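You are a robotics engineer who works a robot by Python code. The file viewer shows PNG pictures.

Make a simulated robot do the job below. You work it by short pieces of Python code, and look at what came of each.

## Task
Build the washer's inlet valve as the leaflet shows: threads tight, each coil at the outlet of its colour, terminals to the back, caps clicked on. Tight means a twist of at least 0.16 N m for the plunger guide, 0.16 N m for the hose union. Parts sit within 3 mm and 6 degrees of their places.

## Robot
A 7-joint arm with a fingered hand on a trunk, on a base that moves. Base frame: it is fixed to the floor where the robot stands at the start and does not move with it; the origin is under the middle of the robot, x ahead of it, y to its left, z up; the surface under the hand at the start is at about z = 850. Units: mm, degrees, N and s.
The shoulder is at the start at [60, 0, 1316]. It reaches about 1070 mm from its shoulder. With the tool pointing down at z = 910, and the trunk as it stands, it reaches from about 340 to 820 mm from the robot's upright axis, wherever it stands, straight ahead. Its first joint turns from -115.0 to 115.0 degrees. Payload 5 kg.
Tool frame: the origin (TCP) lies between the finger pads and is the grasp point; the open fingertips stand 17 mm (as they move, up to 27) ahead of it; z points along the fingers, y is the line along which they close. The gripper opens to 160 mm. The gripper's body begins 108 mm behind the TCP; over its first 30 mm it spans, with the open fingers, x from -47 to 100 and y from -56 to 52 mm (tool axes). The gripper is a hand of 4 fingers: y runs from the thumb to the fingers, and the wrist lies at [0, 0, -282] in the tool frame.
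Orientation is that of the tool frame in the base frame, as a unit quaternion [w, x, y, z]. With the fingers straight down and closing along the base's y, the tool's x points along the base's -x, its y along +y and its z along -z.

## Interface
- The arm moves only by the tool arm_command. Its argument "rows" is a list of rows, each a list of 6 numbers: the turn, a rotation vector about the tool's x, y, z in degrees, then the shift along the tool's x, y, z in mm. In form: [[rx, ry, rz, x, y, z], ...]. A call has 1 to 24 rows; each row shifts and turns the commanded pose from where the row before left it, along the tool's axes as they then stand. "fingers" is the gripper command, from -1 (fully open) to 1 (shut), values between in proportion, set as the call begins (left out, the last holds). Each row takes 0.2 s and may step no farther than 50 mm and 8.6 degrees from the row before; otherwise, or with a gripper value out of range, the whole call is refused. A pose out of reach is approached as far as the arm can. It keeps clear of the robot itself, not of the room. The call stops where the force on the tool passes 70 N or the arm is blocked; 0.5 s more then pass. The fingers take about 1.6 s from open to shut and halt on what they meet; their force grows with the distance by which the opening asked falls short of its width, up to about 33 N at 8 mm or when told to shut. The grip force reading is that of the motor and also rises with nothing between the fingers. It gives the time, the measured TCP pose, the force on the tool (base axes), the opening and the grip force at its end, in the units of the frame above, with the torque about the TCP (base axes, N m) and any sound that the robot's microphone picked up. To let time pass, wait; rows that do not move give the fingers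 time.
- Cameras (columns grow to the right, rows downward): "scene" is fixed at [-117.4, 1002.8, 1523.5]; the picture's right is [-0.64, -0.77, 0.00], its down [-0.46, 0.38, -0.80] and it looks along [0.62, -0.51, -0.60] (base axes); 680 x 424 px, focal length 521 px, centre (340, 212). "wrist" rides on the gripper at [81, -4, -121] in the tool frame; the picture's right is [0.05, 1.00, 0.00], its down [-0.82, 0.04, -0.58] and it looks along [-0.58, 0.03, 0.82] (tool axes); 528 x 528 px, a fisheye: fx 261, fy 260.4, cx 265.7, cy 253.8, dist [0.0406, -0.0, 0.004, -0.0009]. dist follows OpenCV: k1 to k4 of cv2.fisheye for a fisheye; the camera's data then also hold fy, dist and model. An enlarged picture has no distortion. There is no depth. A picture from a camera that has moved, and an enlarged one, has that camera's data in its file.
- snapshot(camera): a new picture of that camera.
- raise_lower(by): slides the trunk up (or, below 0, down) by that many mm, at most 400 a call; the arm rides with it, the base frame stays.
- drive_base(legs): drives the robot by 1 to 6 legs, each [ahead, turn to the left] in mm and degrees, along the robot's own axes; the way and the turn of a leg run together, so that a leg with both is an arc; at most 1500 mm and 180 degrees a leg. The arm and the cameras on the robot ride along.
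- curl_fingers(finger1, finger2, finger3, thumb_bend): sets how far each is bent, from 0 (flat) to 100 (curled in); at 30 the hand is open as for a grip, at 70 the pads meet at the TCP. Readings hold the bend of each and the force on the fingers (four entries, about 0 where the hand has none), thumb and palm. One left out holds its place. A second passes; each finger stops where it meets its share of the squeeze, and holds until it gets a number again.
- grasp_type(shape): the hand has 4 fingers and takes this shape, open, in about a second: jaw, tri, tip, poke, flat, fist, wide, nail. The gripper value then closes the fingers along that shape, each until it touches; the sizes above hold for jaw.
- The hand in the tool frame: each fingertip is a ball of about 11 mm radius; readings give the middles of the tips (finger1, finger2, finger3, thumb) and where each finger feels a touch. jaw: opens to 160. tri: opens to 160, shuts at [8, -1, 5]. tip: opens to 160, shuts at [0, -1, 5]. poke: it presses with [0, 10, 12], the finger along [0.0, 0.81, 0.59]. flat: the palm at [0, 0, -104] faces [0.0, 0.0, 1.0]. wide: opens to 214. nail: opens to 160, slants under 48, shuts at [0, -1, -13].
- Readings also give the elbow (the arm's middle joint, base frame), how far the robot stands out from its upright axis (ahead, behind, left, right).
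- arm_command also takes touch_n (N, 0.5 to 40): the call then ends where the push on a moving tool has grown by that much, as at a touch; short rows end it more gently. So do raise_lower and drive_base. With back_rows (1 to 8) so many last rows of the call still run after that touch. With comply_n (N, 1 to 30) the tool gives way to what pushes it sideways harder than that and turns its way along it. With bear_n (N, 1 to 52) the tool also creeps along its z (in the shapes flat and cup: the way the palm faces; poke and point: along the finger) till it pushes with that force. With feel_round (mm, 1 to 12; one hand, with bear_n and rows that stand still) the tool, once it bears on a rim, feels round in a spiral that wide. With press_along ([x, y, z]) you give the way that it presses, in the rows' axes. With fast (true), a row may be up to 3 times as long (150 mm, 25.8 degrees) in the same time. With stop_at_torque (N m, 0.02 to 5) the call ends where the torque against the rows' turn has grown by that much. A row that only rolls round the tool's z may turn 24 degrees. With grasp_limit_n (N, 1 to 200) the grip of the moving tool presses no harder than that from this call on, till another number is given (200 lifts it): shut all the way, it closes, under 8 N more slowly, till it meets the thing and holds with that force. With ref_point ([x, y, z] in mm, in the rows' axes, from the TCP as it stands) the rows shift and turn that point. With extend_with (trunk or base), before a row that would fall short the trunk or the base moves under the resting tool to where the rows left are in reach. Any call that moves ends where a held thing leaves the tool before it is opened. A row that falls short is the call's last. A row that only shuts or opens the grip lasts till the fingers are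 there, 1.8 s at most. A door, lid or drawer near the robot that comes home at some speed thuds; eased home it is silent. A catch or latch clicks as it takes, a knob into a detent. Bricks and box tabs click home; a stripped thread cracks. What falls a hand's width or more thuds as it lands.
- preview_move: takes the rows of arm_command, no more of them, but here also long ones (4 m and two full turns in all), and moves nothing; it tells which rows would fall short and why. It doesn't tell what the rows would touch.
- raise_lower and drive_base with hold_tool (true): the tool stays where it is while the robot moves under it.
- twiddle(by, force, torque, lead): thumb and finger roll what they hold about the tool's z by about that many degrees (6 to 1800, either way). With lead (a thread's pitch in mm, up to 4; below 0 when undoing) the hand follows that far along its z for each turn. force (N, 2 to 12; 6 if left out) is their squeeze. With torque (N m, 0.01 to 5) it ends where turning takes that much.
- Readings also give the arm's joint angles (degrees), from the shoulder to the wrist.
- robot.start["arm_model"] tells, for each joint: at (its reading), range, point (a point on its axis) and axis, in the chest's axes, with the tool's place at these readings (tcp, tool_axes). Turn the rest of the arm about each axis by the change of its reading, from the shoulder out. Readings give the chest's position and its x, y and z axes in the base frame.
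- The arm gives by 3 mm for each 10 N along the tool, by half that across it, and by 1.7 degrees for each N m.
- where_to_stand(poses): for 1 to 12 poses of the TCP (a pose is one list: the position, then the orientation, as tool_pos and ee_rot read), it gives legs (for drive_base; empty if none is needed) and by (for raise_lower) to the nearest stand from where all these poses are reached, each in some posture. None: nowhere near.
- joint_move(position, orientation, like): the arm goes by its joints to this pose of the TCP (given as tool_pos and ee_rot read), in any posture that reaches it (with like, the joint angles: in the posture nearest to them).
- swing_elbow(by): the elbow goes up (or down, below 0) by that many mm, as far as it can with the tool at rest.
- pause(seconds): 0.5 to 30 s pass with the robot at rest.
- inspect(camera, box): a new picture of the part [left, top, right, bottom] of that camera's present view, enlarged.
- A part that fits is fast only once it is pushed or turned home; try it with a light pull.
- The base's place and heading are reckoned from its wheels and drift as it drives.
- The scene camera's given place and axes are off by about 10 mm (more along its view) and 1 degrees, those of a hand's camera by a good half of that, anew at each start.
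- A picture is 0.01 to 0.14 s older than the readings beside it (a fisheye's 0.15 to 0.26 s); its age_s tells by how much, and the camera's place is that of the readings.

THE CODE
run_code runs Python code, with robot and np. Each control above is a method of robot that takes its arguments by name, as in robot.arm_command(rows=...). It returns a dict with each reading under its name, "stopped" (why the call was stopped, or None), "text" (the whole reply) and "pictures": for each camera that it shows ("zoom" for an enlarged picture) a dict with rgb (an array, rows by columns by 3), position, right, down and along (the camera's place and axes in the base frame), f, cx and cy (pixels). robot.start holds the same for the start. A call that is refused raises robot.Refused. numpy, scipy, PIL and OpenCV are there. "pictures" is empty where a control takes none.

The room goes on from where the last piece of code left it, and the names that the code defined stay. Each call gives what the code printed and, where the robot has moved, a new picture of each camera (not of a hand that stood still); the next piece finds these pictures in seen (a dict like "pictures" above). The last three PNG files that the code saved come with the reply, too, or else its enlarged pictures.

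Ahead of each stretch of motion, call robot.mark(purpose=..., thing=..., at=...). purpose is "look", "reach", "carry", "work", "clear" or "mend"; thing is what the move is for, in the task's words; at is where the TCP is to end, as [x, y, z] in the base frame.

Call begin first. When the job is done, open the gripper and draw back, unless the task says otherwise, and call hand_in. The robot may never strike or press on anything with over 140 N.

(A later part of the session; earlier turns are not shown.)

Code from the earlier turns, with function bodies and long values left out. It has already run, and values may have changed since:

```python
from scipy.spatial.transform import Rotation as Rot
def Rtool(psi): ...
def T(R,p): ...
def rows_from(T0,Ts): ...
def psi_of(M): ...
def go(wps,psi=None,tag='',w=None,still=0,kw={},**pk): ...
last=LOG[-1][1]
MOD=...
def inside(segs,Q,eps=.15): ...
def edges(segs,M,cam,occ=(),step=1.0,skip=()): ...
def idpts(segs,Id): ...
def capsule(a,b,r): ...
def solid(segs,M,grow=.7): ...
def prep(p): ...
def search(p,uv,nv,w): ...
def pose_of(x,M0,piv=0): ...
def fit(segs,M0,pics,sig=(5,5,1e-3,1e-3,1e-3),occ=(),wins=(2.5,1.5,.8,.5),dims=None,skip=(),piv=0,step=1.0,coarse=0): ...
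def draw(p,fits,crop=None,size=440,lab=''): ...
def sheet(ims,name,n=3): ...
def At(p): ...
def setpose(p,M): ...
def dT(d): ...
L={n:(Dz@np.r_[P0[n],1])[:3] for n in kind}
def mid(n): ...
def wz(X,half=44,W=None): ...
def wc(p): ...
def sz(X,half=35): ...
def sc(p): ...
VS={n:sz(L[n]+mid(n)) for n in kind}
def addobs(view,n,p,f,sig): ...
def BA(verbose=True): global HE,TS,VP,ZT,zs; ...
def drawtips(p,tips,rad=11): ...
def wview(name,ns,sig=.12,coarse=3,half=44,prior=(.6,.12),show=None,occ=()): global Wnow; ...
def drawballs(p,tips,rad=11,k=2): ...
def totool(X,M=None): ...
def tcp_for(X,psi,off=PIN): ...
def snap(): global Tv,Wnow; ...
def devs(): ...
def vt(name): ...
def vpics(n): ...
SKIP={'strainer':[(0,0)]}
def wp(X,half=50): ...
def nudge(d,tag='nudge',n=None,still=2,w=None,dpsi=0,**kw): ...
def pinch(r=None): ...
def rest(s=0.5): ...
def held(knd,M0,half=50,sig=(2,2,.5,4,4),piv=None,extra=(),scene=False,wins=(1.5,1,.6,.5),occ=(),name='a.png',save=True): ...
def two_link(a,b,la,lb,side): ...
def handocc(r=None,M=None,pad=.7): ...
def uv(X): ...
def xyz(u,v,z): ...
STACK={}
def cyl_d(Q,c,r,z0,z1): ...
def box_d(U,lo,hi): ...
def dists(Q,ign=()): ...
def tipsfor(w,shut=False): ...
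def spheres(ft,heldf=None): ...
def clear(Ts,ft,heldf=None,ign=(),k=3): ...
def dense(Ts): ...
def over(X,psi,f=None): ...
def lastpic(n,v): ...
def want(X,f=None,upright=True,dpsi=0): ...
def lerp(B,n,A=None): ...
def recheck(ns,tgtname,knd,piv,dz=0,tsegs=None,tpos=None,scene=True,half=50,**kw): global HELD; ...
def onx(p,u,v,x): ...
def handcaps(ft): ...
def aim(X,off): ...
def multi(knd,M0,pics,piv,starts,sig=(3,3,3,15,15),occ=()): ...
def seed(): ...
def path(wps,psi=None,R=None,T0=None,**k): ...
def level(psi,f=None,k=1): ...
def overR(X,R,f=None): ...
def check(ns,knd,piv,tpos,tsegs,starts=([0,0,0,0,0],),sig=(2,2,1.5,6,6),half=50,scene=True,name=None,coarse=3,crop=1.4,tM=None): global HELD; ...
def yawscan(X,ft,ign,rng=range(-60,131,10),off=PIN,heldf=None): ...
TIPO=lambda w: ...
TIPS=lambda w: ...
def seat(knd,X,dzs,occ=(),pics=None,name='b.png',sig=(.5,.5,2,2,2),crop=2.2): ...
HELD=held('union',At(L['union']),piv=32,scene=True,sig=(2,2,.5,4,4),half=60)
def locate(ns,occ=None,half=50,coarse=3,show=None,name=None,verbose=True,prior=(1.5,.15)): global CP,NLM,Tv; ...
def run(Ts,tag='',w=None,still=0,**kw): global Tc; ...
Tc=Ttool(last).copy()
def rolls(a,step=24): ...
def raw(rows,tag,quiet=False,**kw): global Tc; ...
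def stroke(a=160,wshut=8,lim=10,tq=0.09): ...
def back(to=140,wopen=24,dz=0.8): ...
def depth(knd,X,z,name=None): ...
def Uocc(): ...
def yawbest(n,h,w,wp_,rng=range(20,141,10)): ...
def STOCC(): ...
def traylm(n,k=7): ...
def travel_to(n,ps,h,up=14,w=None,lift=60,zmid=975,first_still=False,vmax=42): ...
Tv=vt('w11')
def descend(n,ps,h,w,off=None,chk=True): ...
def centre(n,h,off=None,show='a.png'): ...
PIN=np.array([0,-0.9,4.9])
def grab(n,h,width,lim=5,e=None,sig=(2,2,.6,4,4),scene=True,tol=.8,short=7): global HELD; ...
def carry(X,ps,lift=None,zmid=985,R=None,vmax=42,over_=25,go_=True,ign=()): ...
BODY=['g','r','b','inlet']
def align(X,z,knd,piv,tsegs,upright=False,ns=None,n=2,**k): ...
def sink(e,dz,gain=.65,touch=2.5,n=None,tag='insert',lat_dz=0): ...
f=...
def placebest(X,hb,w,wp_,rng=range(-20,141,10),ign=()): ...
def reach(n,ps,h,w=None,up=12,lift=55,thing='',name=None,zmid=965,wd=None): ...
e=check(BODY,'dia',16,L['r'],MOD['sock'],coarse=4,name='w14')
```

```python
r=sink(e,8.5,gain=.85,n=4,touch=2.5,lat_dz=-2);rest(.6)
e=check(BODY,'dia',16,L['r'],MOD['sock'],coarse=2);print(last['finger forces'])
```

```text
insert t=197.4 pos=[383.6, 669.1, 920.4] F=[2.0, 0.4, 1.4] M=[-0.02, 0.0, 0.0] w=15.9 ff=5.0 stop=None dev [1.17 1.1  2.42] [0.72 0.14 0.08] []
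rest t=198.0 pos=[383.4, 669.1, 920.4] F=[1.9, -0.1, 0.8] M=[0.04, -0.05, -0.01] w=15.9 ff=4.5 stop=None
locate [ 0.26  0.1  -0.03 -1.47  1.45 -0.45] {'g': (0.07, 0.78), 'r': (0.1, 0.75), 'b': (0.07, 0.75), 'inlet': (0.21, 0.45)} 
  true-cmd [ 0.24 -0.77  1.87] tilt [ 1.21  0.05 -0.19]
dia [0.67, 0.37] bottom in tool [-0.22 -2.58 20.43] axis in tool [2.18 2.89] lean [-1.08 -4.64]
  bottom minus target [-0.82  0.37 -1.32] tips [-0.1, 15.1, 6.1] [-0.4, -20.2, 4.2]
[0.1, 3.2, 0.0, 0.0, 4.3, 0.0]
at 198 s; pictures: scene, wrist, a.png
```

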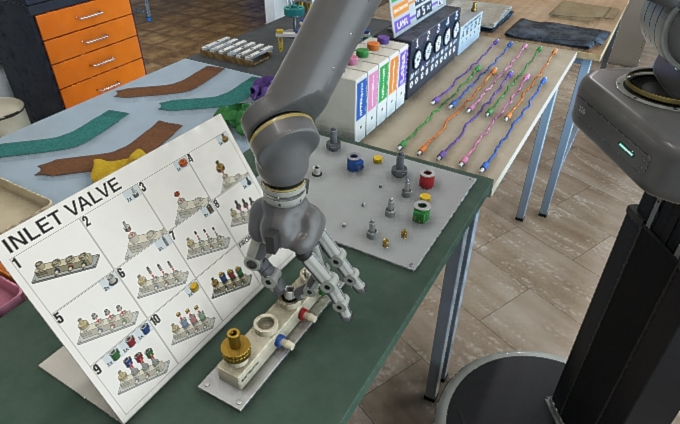

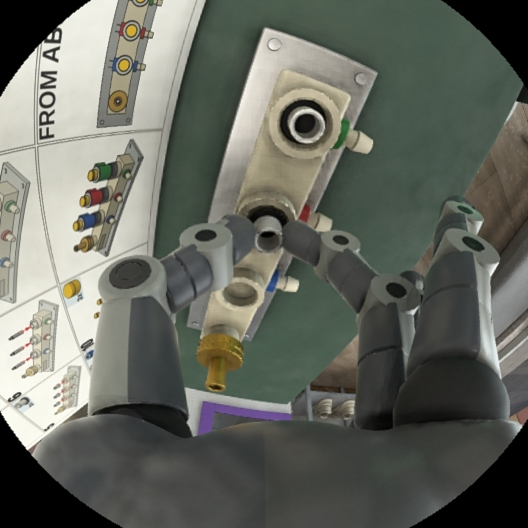

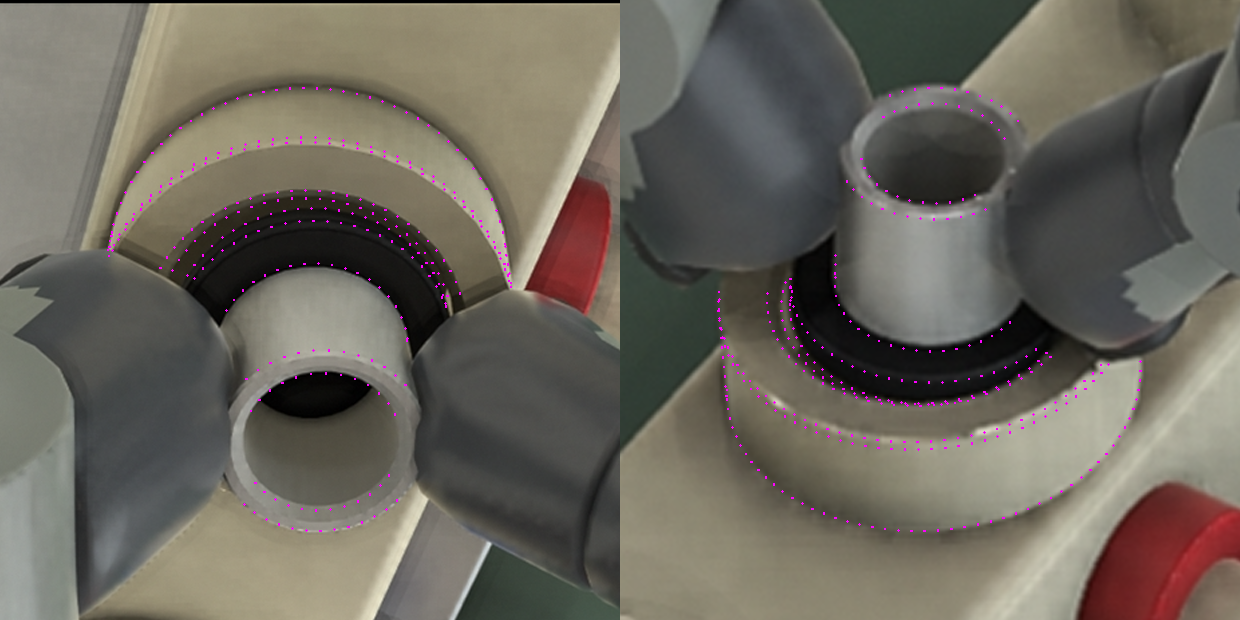

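```python
A=Tc.copy();A[:3,3]+=[1.3,-.2,0]
r=run([A],'centre',still=2)
def release(w,knd,X,dzs,thing,tsegs,tpos,mid_=0,sig=(1,1,2,3,3),crop=2.2):
    robot.mark(purpose='clear',thing=thing,at=(Tc[:3,3]+[0,0,50]).tolist())
    r=run([],'open',w=w,still=2)
    locate(BODY,occ=handocc()+STOCC()+[solid(MOD[knd],At(np.array(X)+[0,0,dzs[1]]),1)],coarse=2,half=55,verbose=False);seed()
    c=np.array(X)+[0,0,mid_];pics=[sc(sz(c)),wp(c,55)]
    return seat(knd,X,dzs,occ=handocc()+[solid(s,At(p),.1) for s,p in zip(tsegs,tpos)],pics=pics,name='a.png',sig=sig,crop=crop)
f=release(30,'dia',L['r'],[-12,-11,-9,-7],'diaphragm',[MOD['sock']],[L['r']])
```

```text
centre t=198.7 pos=[385.2, 667.5, 919.4] F=[-0.4, 0.7, -0.4] M=[-0.01, -0.01, 0.04] w=15.9 ff=4.8 stop=None dev [ 1.47 -0.3   1.42] [0.62 0.19 0.08] ['mean force: [0.23, 0.28, 0.42]']
open t=200.1 pos=[385.5, 667.5, 919.3] F=[0.1, -0.5, 0.5] M=[-0.03, 0.01, 0.05] w=30.9 ff=0.1 stop=None dev [ 1.77 -0.3   1.32] [0.62 0.19 0.08] ['mean force: [0.0, 0.07, 0.41]']
dia seat [  0.08   0.16 -11.15] [0.63, 0.67] lean [ 0.42 -0.37]
at 200 s; pictures: scene, wrist, a.png
```

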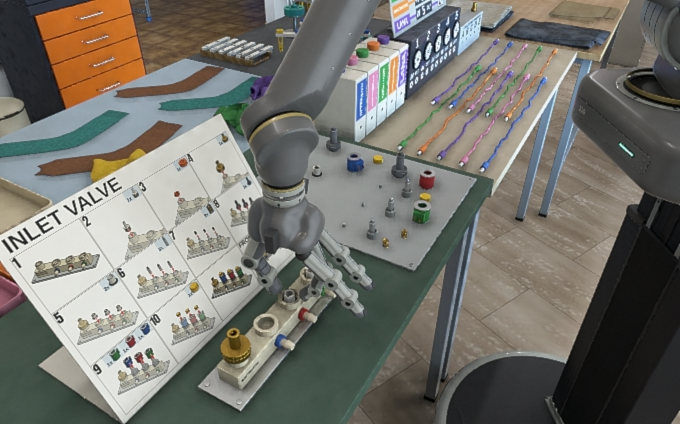

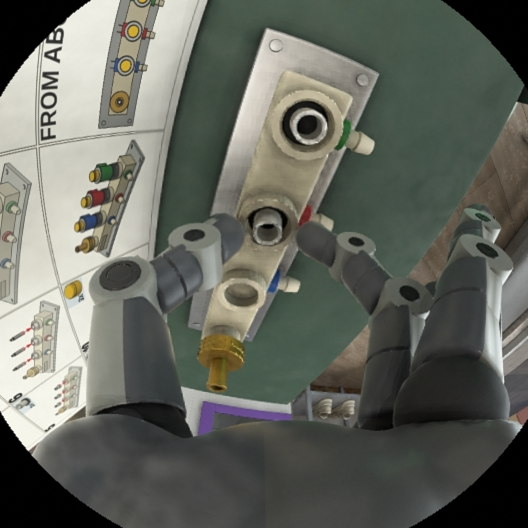

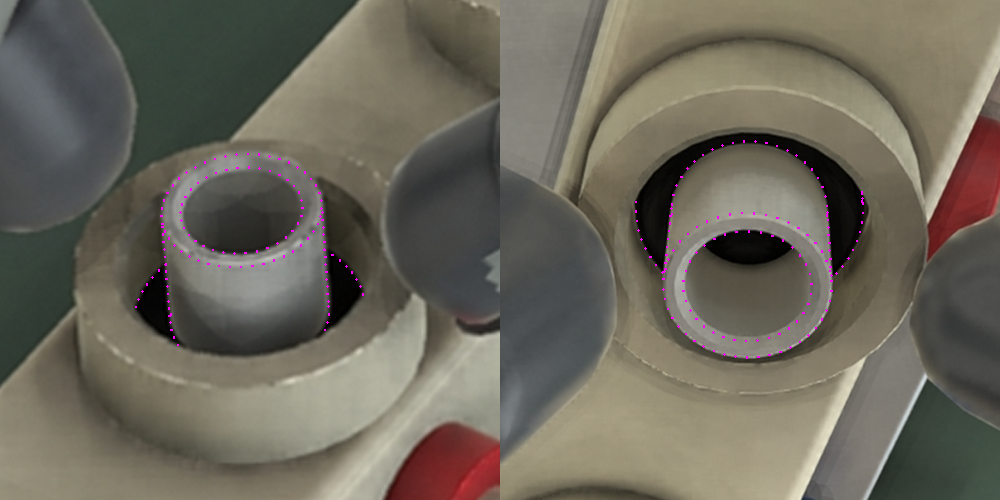

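```python
STACK['dia_r']=(MOD['dia'],f['p'].copy())
Tc[:3,:3]=Rot.from_rotvec(np.radians([.5,0,0])).as_matrix()@Tc[:3,:3]
BA(False)
yawbest('dia1',16.8,30,17,range(50,121,10))
e=reach('dia1',80,16.8,thing='diaphragm',name='w15')
```

```text
dia1 50:12(cap1) 60:25(cap1) 70:36(cap1) 80:38(peg1) 90:29(blue) 100:15(blue) 110:3(blue) 120:-10(blue)
18 rows, clear [(8.3, 'dia1'), (26.0, 'dia_r'), (30.2, 'r')]
travel t=204.6 pos=[713.7, 359.1, 888.0] F=[-0.8, 0.1, 0.5] M=[0.0, -0.01, 0.03] w=30.7 ff=0.0 stop=None dev [ 1.17  2.13 -1.46] [ 0.    0.   -0.14] ['mean force: [0.12, -0.09, -0.14]']
locate [-0.27 -0.02 -0.17 -1.2   0.65  1.28] {'dia1': (0.12, 0.8), 'cap1': (0.06, 0.8), 'blue': (0.41, 0.62), 'g1': (0.19, 0.49), 'g2': (0.11, 0.39)} 
  true-cmd [-0.12 -0.7  -0.19] tilt [-0.38 -0.33 -0.33]
  hover error [-0.6  -0.08 11.71]
down t=206.3 pos=[713.4, 358.6, 877.7] F=[0.0, 0.0, 0.3] M=[0.0, -0.01, -0.01] w=30.7 ff=0.0 stop=None dev [ 0.65  1.2  -0.04] [ 0.    0.   -0.14] ['mean force: [0.07, -0.15, -0.03]']
  landmarks 4 map error [-0.15  0.13] [0.75] grasp point minus pinch [-0.39  0.2   1.64] pinch [-0.3 -1.   4.9]
at 206 s; pictures: scene, wrist, a.png
```

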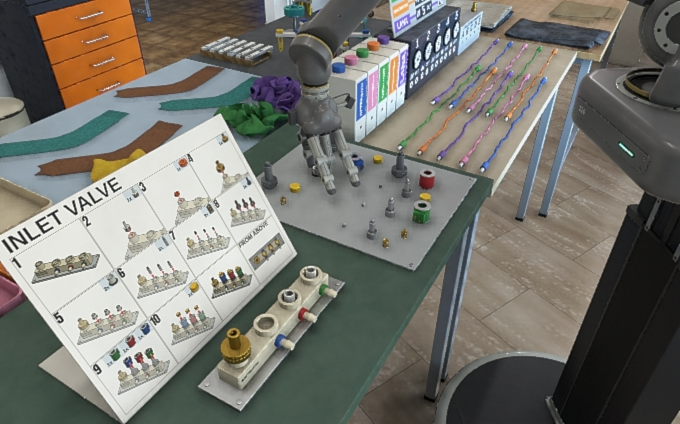

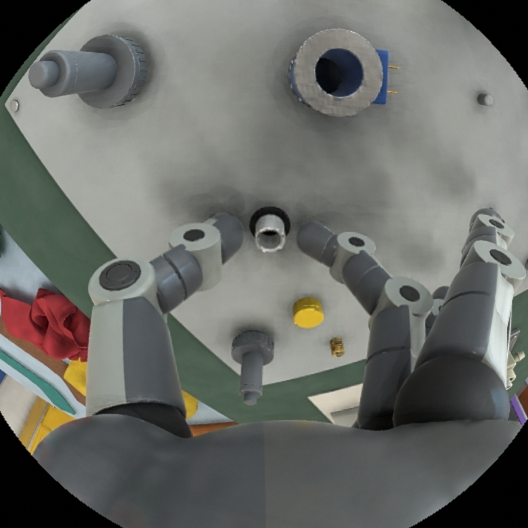

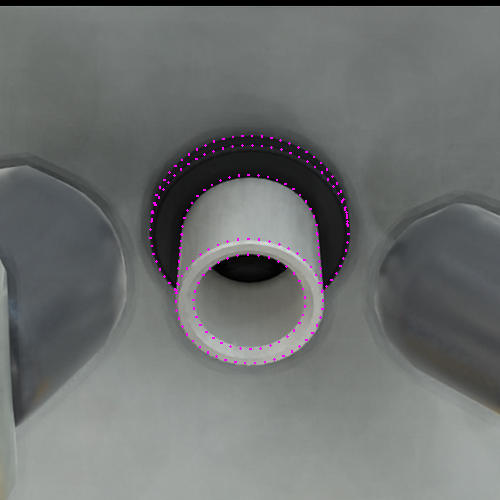

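```python
raw([[0,0,0,e[0]*.7,0,1.4]],'centre')
grab('dia1',16.8,17.4,lim=5)
robot.mark(purpose='carry',thing='diaphragm',at=overR(L['b']+[0,0,-2],Rtool(125)).tolist())
carry(L['b']+[0,0,5],125,over_=40)
e=check(BODY,'dia',16,L['b'],MOD['sock'],coarse=4,name='w16')
```

```text
centre t=206.8 pos=[711.9, 359.9, 877.9] F=[0.4, 0.5, 0.9] M=[-0.01, 0.01, 0.01] w=30.7 ff=0.1 stop=None psi 79.9 j7 -145.6 [0.0, 0.0, 0.1] []
close t=208.7 pos=[711.9, 359.8, 878.0] F=[0.4, -0.3, -0.8] M=[0.01, 0.01, 0.05] w=15.6 ff=5.2 stop=None dev [-0.9   2.13  1.66] [ 0.    0.   -0.14] ['mean force: [-0.03, 0.02, -0.01]']
   [[29.9, 104.9, 0.2], [0.2, 16.0, 6.8], [-30.7, 102.2, 0.6], [0.5, -20.2, 3.8]] [0.0, 3.2, 0.0, 0.0, 3.2, 0.0] [None, [-0.2, 7.3, 5.6], None, [0.1, -9.6, 4.1]]
dia [0.69, 0.64] bottom in tool [ 0.17 -2.29 21.64] axis in tool [-0.33  1.22] lean [-1.4   0.94]
19 rows, clear [(4.7, 'b'), (16.7, 'body'), (33.9, 'r'), (34.7, 'union')]
carry t=213.4 pos=[363.6, 731.8, 925.1] F=[-0.6, 0.4, 0.0] M=[0.02, -0.02, 0.0] w=15.2 ff=4.9 stop=None dev [ 1.58  3.12 -2.25] [-0.15 -0.05 -0.18] ['mean force: [0.06, 0.19, -0.46]']
locate [-0.05 -0.02 -0.05 -0.83  1.03 -0.26] {'g': (0.04, 0.68), 'r': (0.11, 0.85), 'b': (0.12, 0.64), 'inlet': (0.07, 0.81)} 
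  true-cmd [ 1.45  1.8  -2.76] tilt [ 0.02 -0.25 -0.2 ]
dia [0.63, 0.4] bottom in tool [ 0.38 -2.35 20.87] axis in tool [0.07 1.69] lean [-1.6  -1.03]
  bottom minus target [1.72 1.66 3.02] tips [0.2, 16.0, 6.8] [0.2, -20.7, 4.5]
at 213 s; pictures: scene, wrist, b.png, a.png
```

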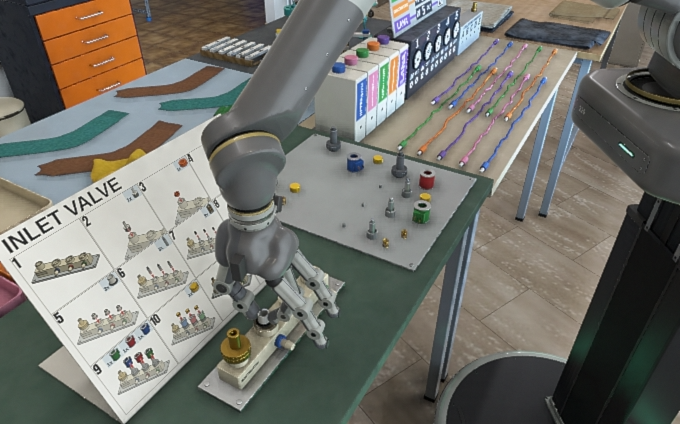

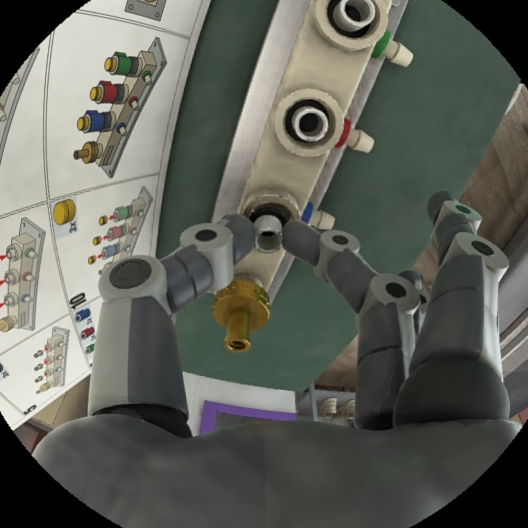

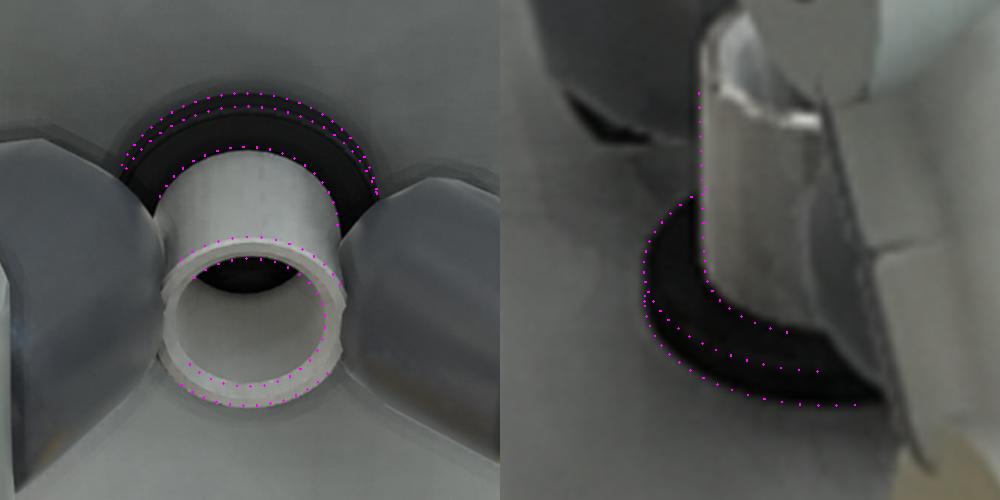

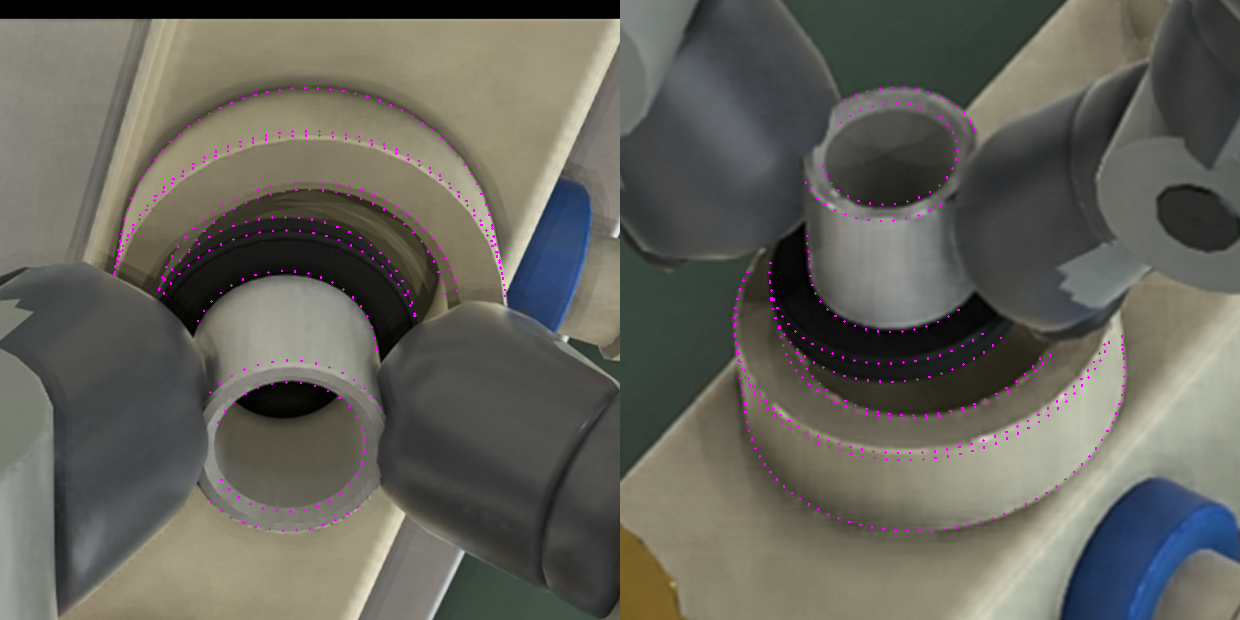

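```python
def fine(e,z,knd,piv,X,tsegs,gain=.85,**k):
    A=Tc.copy();A[:2,3]-=gain*np.array(e[:2]);A[2,3]+=z-e[2]
    run(lerp(A,max(1,int(np.linalg.norm(A[:3,3]-Tc[:3,3])/4))),'align',still=4)
    return check(BODY,knd,piv,X,tsegs,coarse=2,**k)
e=fine(e,2.2,'dia',16,L['b'],MOD['sock'])
if np.hypot(*e[:2])<1.4:
    r=sink(e,e[2]+2.6,gain=.6,n=3,touch=2.5);rest(.6)
    e=check(BODY,'dia',16,L['b'],MOD['sock'],coarse=2);print(last['finger forces'])
```

```text
align t=214.5 pos=[361.9, 730.6, 923.1] F=[-0.7, 0.1, 0.3] M=[0.01, -0.01, 0.02] w=15.2 ff=4.9 stop=None dev [ 1.35  3.32 -3.44] [-0.26  0.   -0.18] ['mean force: [-0.05, -0.1, 0.08]']
locate [-0.08 -0.04 -0.05  0.79  0.97 -0.37] {'g': (0.06, 0.69), 'r': (0.17, 0.84), 'b': (0.16, 0.64), 'inlet': (0.12, 0.95)} 
  true-cmd [ 1.4   1.49 -2.93] tilt [ 0.07 -0.18 -0.22]
dia [0.62, 0.4] bottom in tool [ 0.25 -2.34 20.82] axis in tool [0.68 1.8 ] lean [-1.27 -1.65]
  bottom minus target [0.09 0.06 2.08] tips [0.2, 16.0, 6.8] [0.2, -20.7, 4.5]
insert t=216.1 pos=[362.1, 728.7, 921.0] F=[0.1, -0.3, 0.3] M=[-0.03, 0.01, -0.01] w=15.1 ff=4.8 stop=stopped in row 3: the force on the tool changed by as much as was asked; the commanded pose now lies on the row's line, as far along as the tool got dev [ 1.6   1.46 -3.44] [-0.26  0.   -0.18] []
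rest t=216.7 pos=[362.1, 728.7, 921.1] F=[0.8, -1.2, 0.6] M=[0.0, -0.02, 0.04] w=15.1 ff=5.2 stop=None
locate [-0.01 -0.01 -0.04 -1.14  1.33 -0.94] {'g': (0.03, 0.67), 'r': (0.1, 0.82), 'b': (0.17, 0.7), 'inlet': (0.11, 0.9)} 
  true-cmd [ 1.3   1.05 -4.54] tilt [-0.04 -0.08 -0.21]
dia [0.44, 0.54] bottom in tool [ 0.82 -2.52 21.07] axis in tool [-1.22  2.26] lean [-2.63 -0.25]
  bottom minus target [ 0.39 -0.82 -1.88] tips [0.2, 16.0, 6.8] [0.2, -20.7, 4.5]
[0.0, 4.1, 0.0, 0.1, 3.7, 0.1]
at 217 s; pictures: scene, wrist, a.png
```

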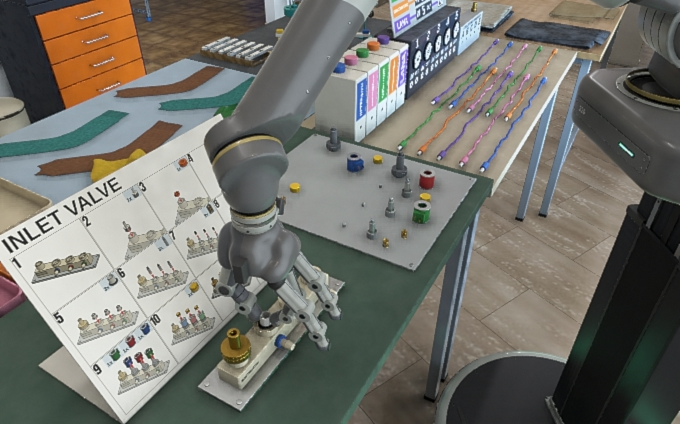

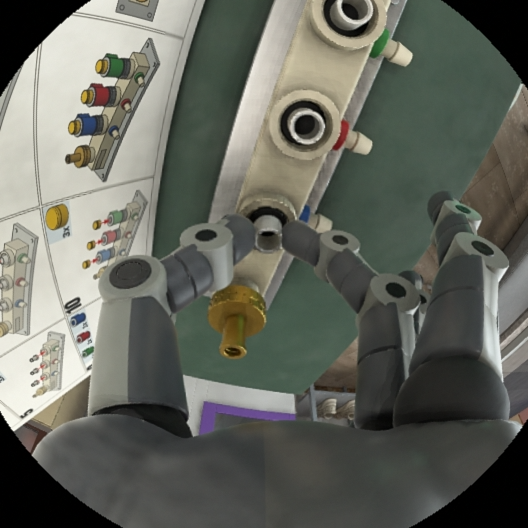

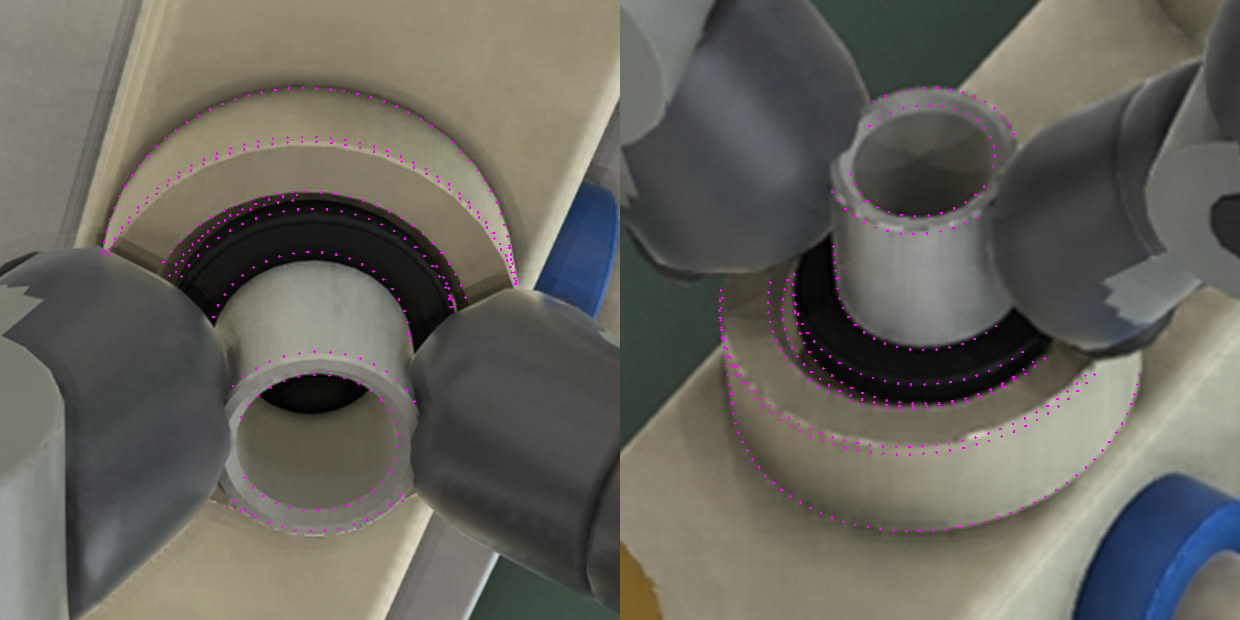

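```python
f=release(26,'dia',L['b'],[-12,-11,-9,-7],'diaphragm',[MOD['sock']],[L['b']])
STACK['dia_b']=(MOD['dia'],f['p'].copy())
for n in['pl1','pl2','pl3']: yawbest(n,29,26,12,range(-20,141,10))
```

```text
open t=218.3 pos=[362.1, 728.8, 920.9] F=[0.3, -0.3, -0.1] M=[0.03, -0.01, -0.01] w=26.4 ff=0.1 stop=None dev [ 1.6   1.56 -3.54] [-0.26  0.   -0.18] ['mean force: [0.05, -0.09, 0.62]']
dia seat [ -0.06   0.17 -11.15] [0.6, 0.74] lean [ 0.71 -0.8 ]
pl1 -20:22(sp1) -10:24(sp1) 0:27(sp1) 10:25(sp1) 20:22(sp1) 30:20(sp1) 40:16(sp1) 50:12(sp1) 60:9(sp1) 70:6(sp1) 80:4(sp1) 90:4(sp1) 100:4(sp1) 110:6(sp1) 120:9(sp1) 130:5(green) 140:-9(green)
pl2 -20:4(green) -10:4(pl1) 0:-2(pl1) 10:-0(pl1) 20:3(sp1) 30:-0(pl1) 40:-2(pl1) 50:3(pl1) 60:2(sp1) 70:10(sp1) 80:8(green) 90:4(green) 100:-4(green) 110:-6(green) 120:-4(green) 130:-3(green) 140:-6(green)
pl3 -20:-2(red) -10:-3(red) 0:-4(red) 10:-3(red) 20:-1(red) 30:-9(green) 40:-11(green) 50:-11(green) 60:-9(green) 70:-9(green) 80:-11(green) 90:-11(green) 100:-8(green) 110:7(cap2) 120:7(cap2) 130:8(cap2) 140:4(red)
at 218 s; pictures: scene, wrist, a.png
```

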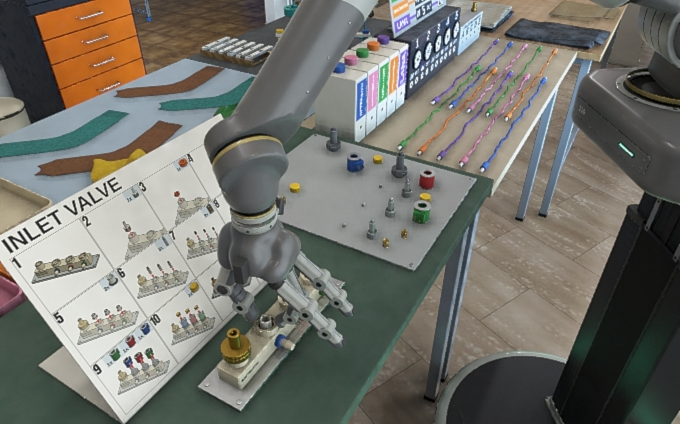

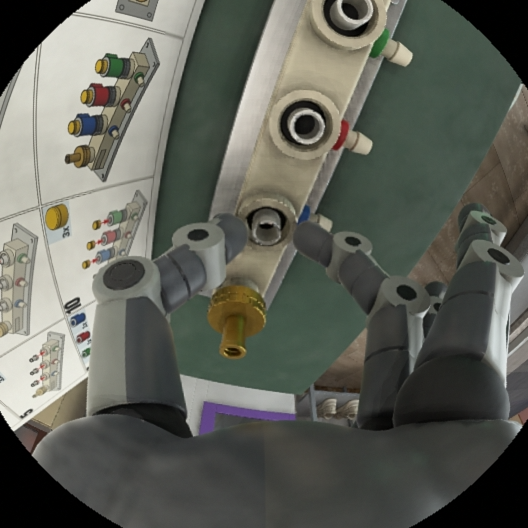

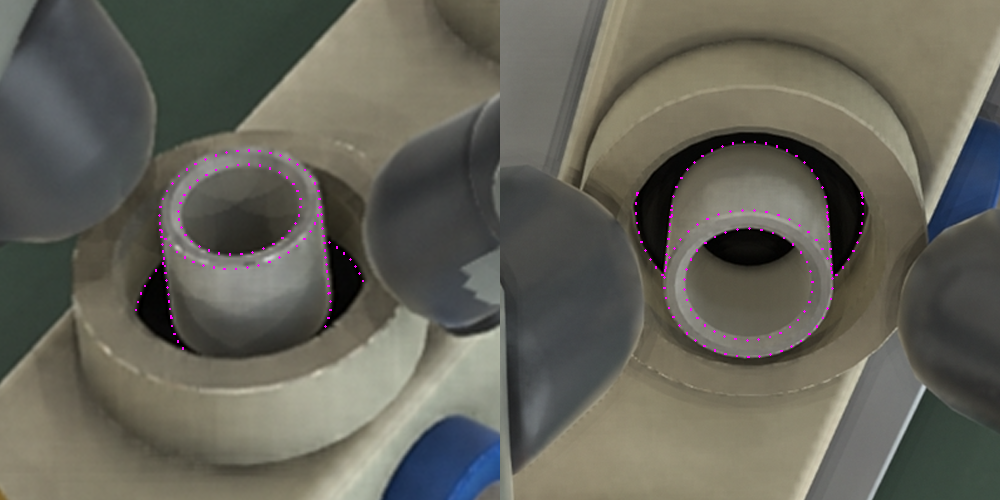

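```python
e=reach('pl1',20,29,up=20,thing='plunger',name='w17',zmid=975)
pics=[wp(L['pl1']+[0,0,20],60),sc(VS['pl1'])]
f=fit(MOD['plh'],At(L['pl1']),pics,sig=(1,1,.1,.01,.01),dims=[(0,0),(0,1),[(0,3),(1,2)],(1,0),[(1,3),(2,2)],(2,0),(2,3)],wins=(.8,.5,.4),occ=handocc());print(f['x'],np.array(f['segs']),f['q'])
sheet([draw(p,f,size=600) for p in pics],'b.png')
```

```text
18 rows, clear [(9.5, 'pl1'), (23.9, 'dia_b'), (28.9, 'b')]
travel t=222.8 pos=[454.3, 417.5, 912.7] F=[0.4, -0.3, 0.3] M=[0.0, 0.01, 0.03] w=26.8 ff=0.0 stop=None dev [-1.16 -0.69  3.04] [-0.27  0.19  0.04] ['mean force: [-0.11, -0.21, 0.01]']
locate [-0.09 -0.06 -0.03  0.1   0.57 -0.47] {'pl1': (0.18, 0.52), 'pl2': (0.17, 0.52), 'green': (0.07, 0.57), 'pl3': (0.06, 0.39), 'cap2': (0.09, 0.69), 'cap1': (0.07, 0.61), 'cap3': (0.05, 0.6), 'red': (0.12, 0.39), 'g3': (0.23, 0.5)} 
  true-cmd [ 0.24 -1.48  2.54] tilt [-0.46 -0.05 -0.12]
  hover error [-0.13  1.49 22.43]
down t=224.5 pos=[454.7, 421.1, 889.1] F=[-0.5, 0.0, 0.0] M=[-0.01, -0.01, 0.0] w=26.8 ff=0.1 stop=None dev [-0.45  1.83  1.89] [-0.27  0.19  0.04] ['mean force: [0.2, 0.21, -0.26]']
  landmarks 7 map error [ 0.24 -0.18] [0.56] grasp point minus pinch [-0.09 -1.27 -0.95] pinch [ 0.5  -1.15  5.15]
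[ 0.15 -0.18 -0.01  0.    0.   -0.02  0.38 -0.09  0.01  0.44  0.14  0.11] [[10.98  7.58  0.   12.91]
 [ 6.01  0.   12.91 34.44]
 [ 3.84  0.   34.44 42.11]] [0.65, 0.43]
at 225 s; pictures: scene, wrist, a.png, b.png
```

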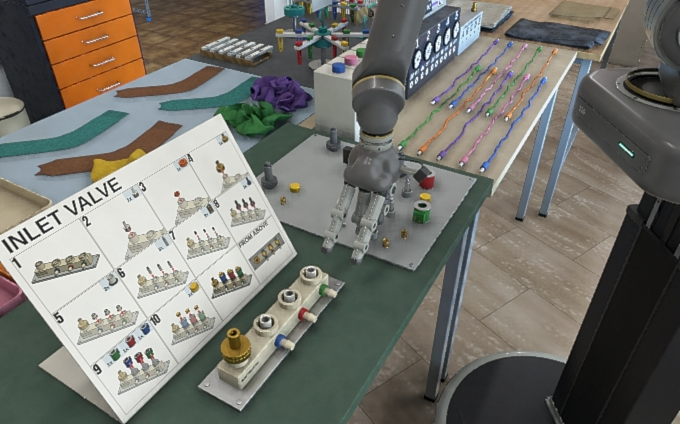

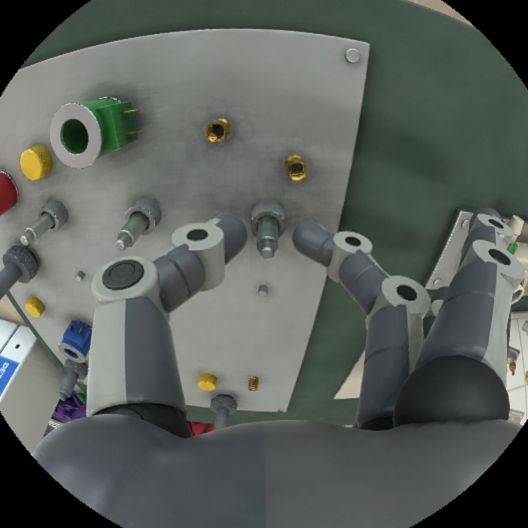

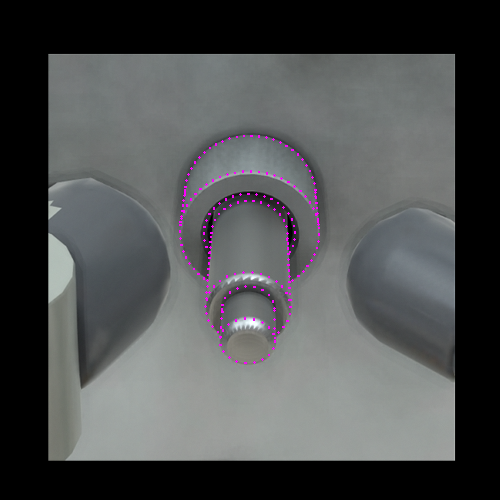

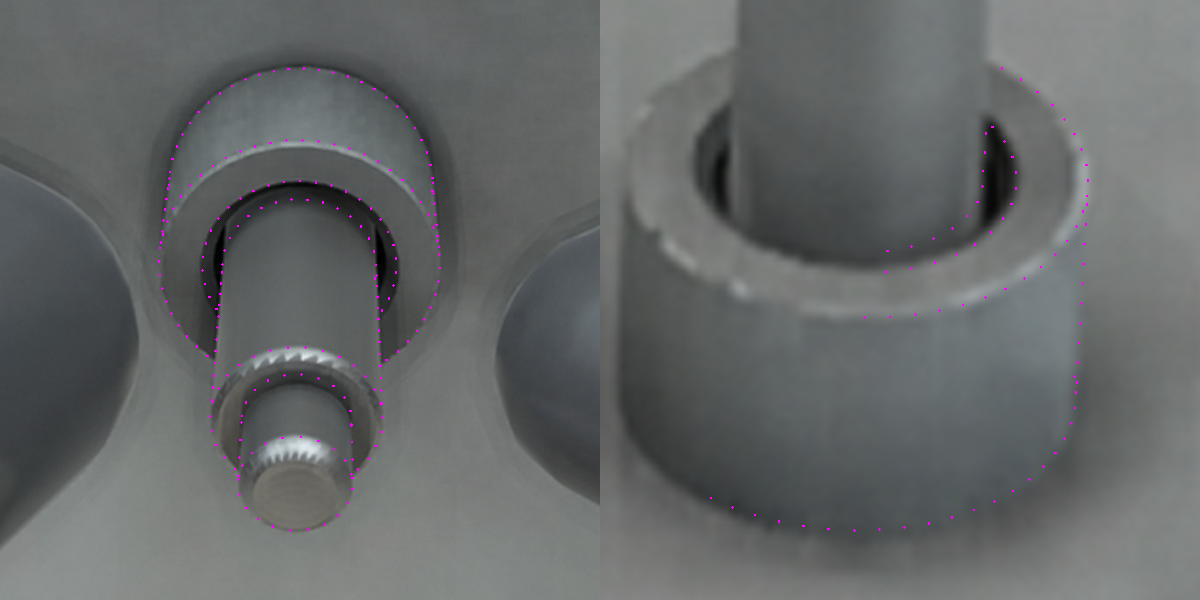

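```python
MOD['plh']=[(10.98,7.55,0,12.9),(6.0,0,12.9,34.4),(3.8,0,34.4,42.1)];SKIP['plh']=[(1,1)]
MOD['pl']=[(6.0,0,0,34.4),(3.8,0,34.4,42.1)];MOD['holder']=[(10.98,7.55,0,12.9)]
def plgrab(n,e):
    grab(n,29,12,e=e*[.8,.8,0.6],lim=5,short=6,tol=.6);STACK['h'+n]=(MOD['holder'],L[n].copy())
plgrab('pl1',e)
TUBE=[(8.68,6.6,-16,-.7),(8.68,7.3,-.7,0)]
def tubetop(k): return STACK['dia_'+k][1]+[0,0,19.3]
robot.mark(purpose='carry',thing='plunger',at=overR(tubetop('g')+[0,0,-16],Rtool(3)).tolist())
carry(tubetop('g')+[0,0,6],3,over_=25,ign=('hpl1',))
e=check(BODY,'pl',29,tubetop('g'),TUBE,coarse=4,name='w18',half=60)
```

```text
centre t=225.1 pos=[454.8, 419.7, 888.9] F=[0.3, -0.3, 0.3] M=[-0.01, 0.01, 0.01] w=26.8 ff=0.0 stop=None psi 20.0 j7 -61.5 [0.0, 0.1, 0.0] []
close t=227.0 pos=[454.8, 419.7, 888.8] F=[0.4, -0.4, -0.3] M=[-0.01, 0.03, -0.03] w=8.6 ff=5.3 stop=None dev [-0.76  1.36  1.59] [-0.27  0.19  0.04] ['mean force: [0.08, -0.04, -0.27]']
   [[30.1, 102.1, 0.8], [0.2, 14.5, 6.0], [-30.2, 101.3, 0.9], [-0.3, -17.4, 3.7]] [0.0, 3.8, 0.0, 0.0, 3.8, 0.1] [None, [-1.5, 4.7, 5.6], None, [-1.6, -7.3, 3.8]]
pl [0.74] bottom in tool [ 0.32 -1.83 32.86] axis in tool [0.03 0.8 ] lean [-0.34  1.21]
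11 rows, clear [(6.4, 'dia_g'), (14.3, 'g'), (26.3, 'body'), (28.2, 'sp1')]
carry t=230.2 pos=[407.1, 610.1, 946.7] F=[-0.1, -0.8, -1.1] M=[0.01, -0.01, -0.01] w=8.6 ff=5.1 stop=None dev [-1.18  0.78 -1.21] [-0.34 -0.01  0.09] ['mean force: [-0.06, -0.05, -0.44]']
locate [ 0.17  0.05 -0.09  0.69 -0.34 -0.21] {'g': (0.04, 0.69), 'r': (0.07, 0.73), 'b': (0.07, 0.66), 'inlet': (0.09, 0.72)} 
  true-cmd [ 0.51 -0.28  0.22] tilt [-0.41 -0.1  -0.07]
pl [0.63, 0.4] bottom in tool [-0.2  -1.86 33.24] axis in tool [-0.08  1.05] lean [-0.07  1.47]
  bottom minus target [ 1.08 -0.53  5.86] tips [0.2, 14.5, 6.0] [-0.3, -17.4, 3.7]
at 230 s; pictures: scene, wrist, b.png, a.png
```

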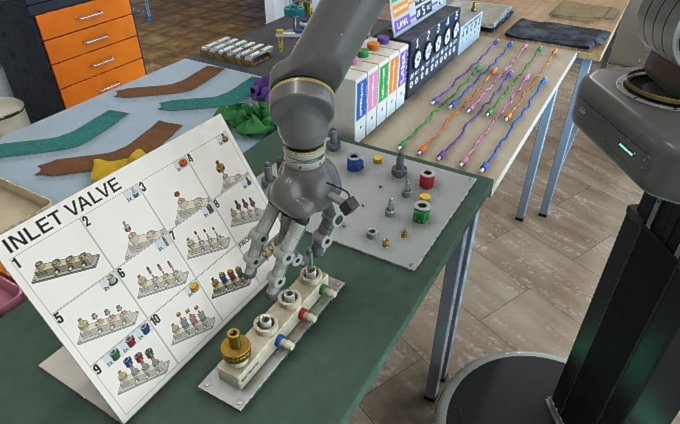

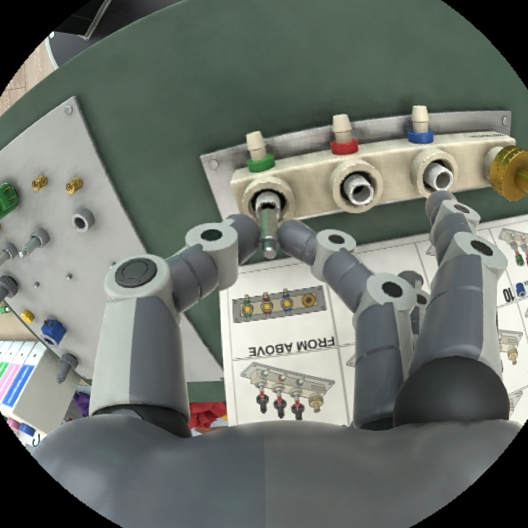

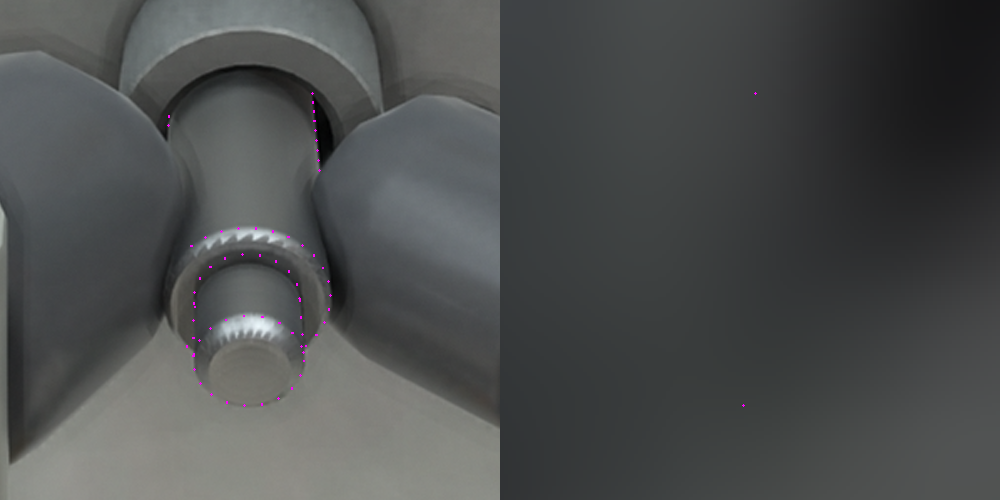

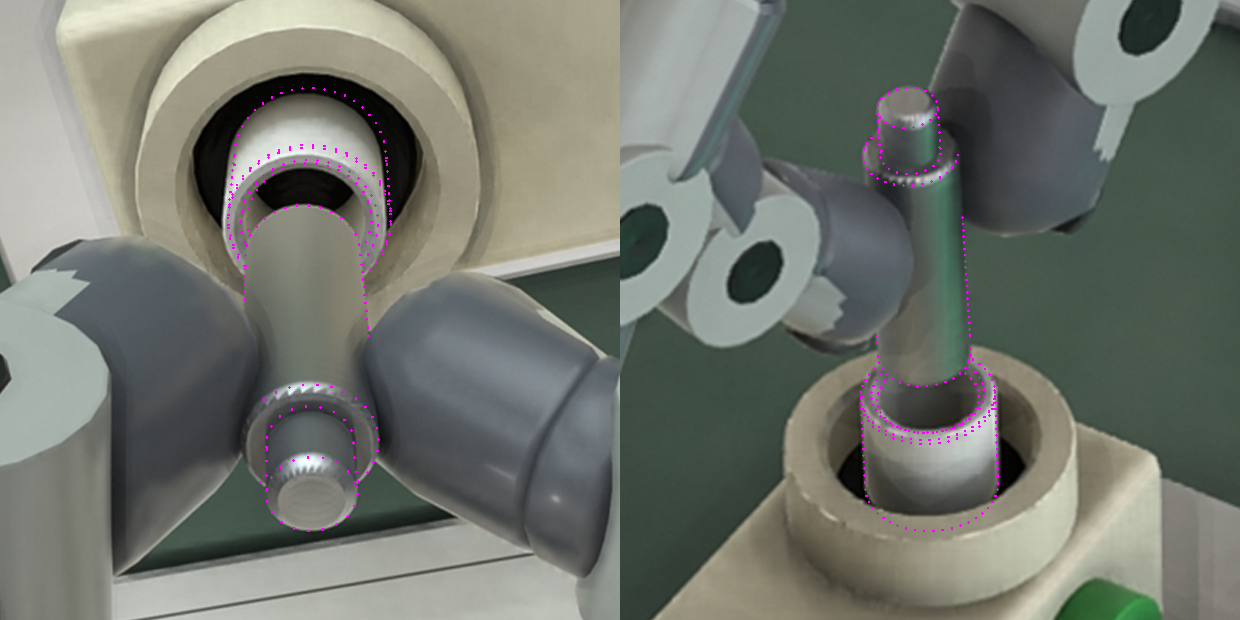

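```python
def target(tsegs,X,sig=(.7,.7,.7,.01,.01),skip=(),pics=None,extra=()):
    f=fit(tsegs,At(X),pics or HELD['pics'],sig=sig,occ=handocc()+[solid(HELD['segs'],HELD['M'],.6)]+list(extra),wins=(1,.6,.4),skip=skip)
    print('  target',f['p']-X,f['q'],'held minus target',HELD['p']-f['p']);return f['p']
TUBE=[(8.68,6.6,-16,-.7),(8.3,7.3,-.7,0)];TSK=[(0,1),(1,1)]
XT=target(TUBE,tubetop('g'),skip=TSK,extra=[solid(MOD['sock'],At(L['g']),.2)])
e=fine(HELD['p']-XT,2.0,'pl',29,XT,TUBE,half=60)
```

```text
target [ 0.46 -0.45  0.07] [0.35, 0.47] held minus target [ 0.62 -0.07  5.78]
align t=231.3 pos=[407.6, 610.1, 943.1] F=[-0.4, 0.5, -0.5] M=[-0.03, 0.02, -0.01] w=8.6 ff=5.4 stop=None dev [-0.15  0.72 -1.03] [-0.23  0.11  0.21] ['mean force: [-0.07, 0.24, -0.51]']
locate [-0.04 -0.01 -0.    0.08 -0.42  0.31] {'g': (0.03, 0.64), 'r': (0.05, 0.74), 'b': (0.03, 0.66), 'inlet': (0.01, 0.86)} 
  true-cmd [ 1.14 -0.84 -0.33] tilt [-0.63 -0.16 -0.04]
pl [0.71, 0.37] bottom in tool [-0.08 -1.86 33.15] axis in tool [-0.03  1.03] lean [-0.19  1.66]
  bottom minus target [ 0.64 -0.7   1.55] tips [0.2, 14.5, 6.0] [-0.3, -17.4, 3.7]
at 231 s; pictures: scene, wrist, a.png
```

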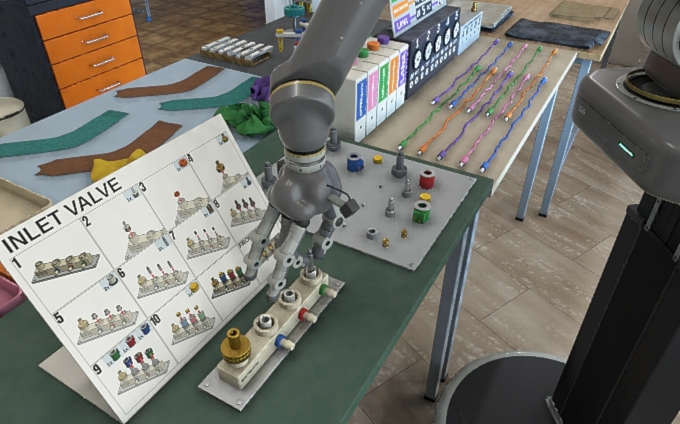

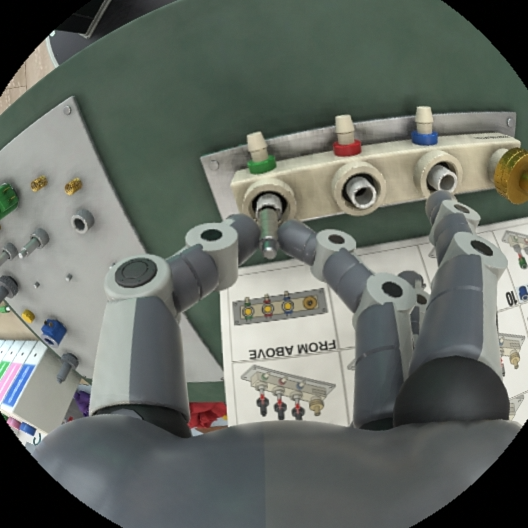

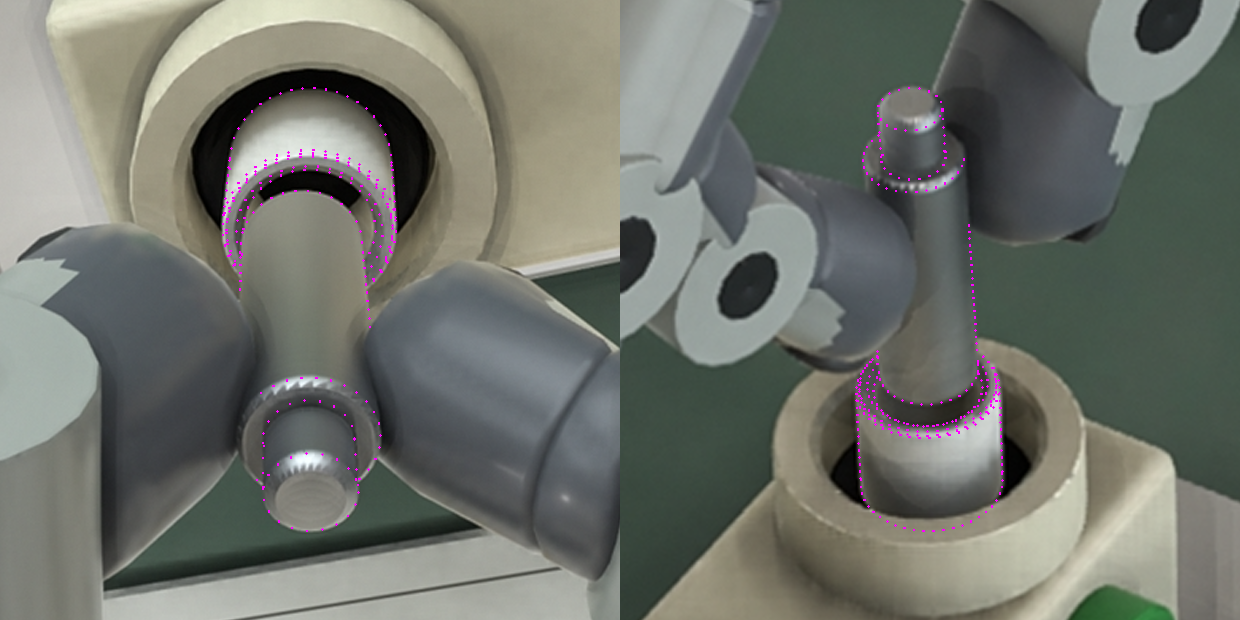

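```python
r=sink(e,e[2]+17,gain=.85,n=7,touch=2.5);rest(.6)
e=check(BODY,'pl',29,XT,TUBE,coarse=2,half=60,starts=([0,0,0,0,0],[0,0,1.5,0,0]));print(last['finger forces'])
```

```text
insert t=233.8 pos=[406.8, 611.2, 926.0] F=[-0.3, 0.3, 0.4] M=[-0.01, 0.01, 0.02] w=8.7 ff=5.3 stop=stopped in row 8: the force on the tool changed by as much as was asked; the commanded pose now lies on the row's line, as far along as the tool got dev [-0.41  1.22 -1.03] [-0.23  0.11  0.21] []
rest t=234.3 pos=[406.8, 611.3, 926.0] F=[-0.7, 0.2, 2.1] M=[-0.01, 0.0, -0.01] w=8.7 ff=4.6 stop=None
locate [-0.05 -0.02 -0.01 -0.1  -0.44  0.28] {'g': (0.03, 0.63), 'r': (0.06, 0.73), 'b': (0.03, 0.7)} 
  true-cmd [ 0.88 -0.53 -0.61] tilt [-0.58 -0.2  -0.02]
pl [0.69, 0.49] bottom in tool [ 0.19 -1.78 33.04] axis in tool [-0.5   0.69] lean [0.27 1.3 ]
  bottom minus target [ -0.42   0.3  -15.72] tips [0.2, 14.5, 6.0] [-0.3, -17.4, 3.7]
[0.0, 4.2, 0.0, 0.1, 4.2, 0.0]
at 234 s; pictures: scene, wrist, a.png
```

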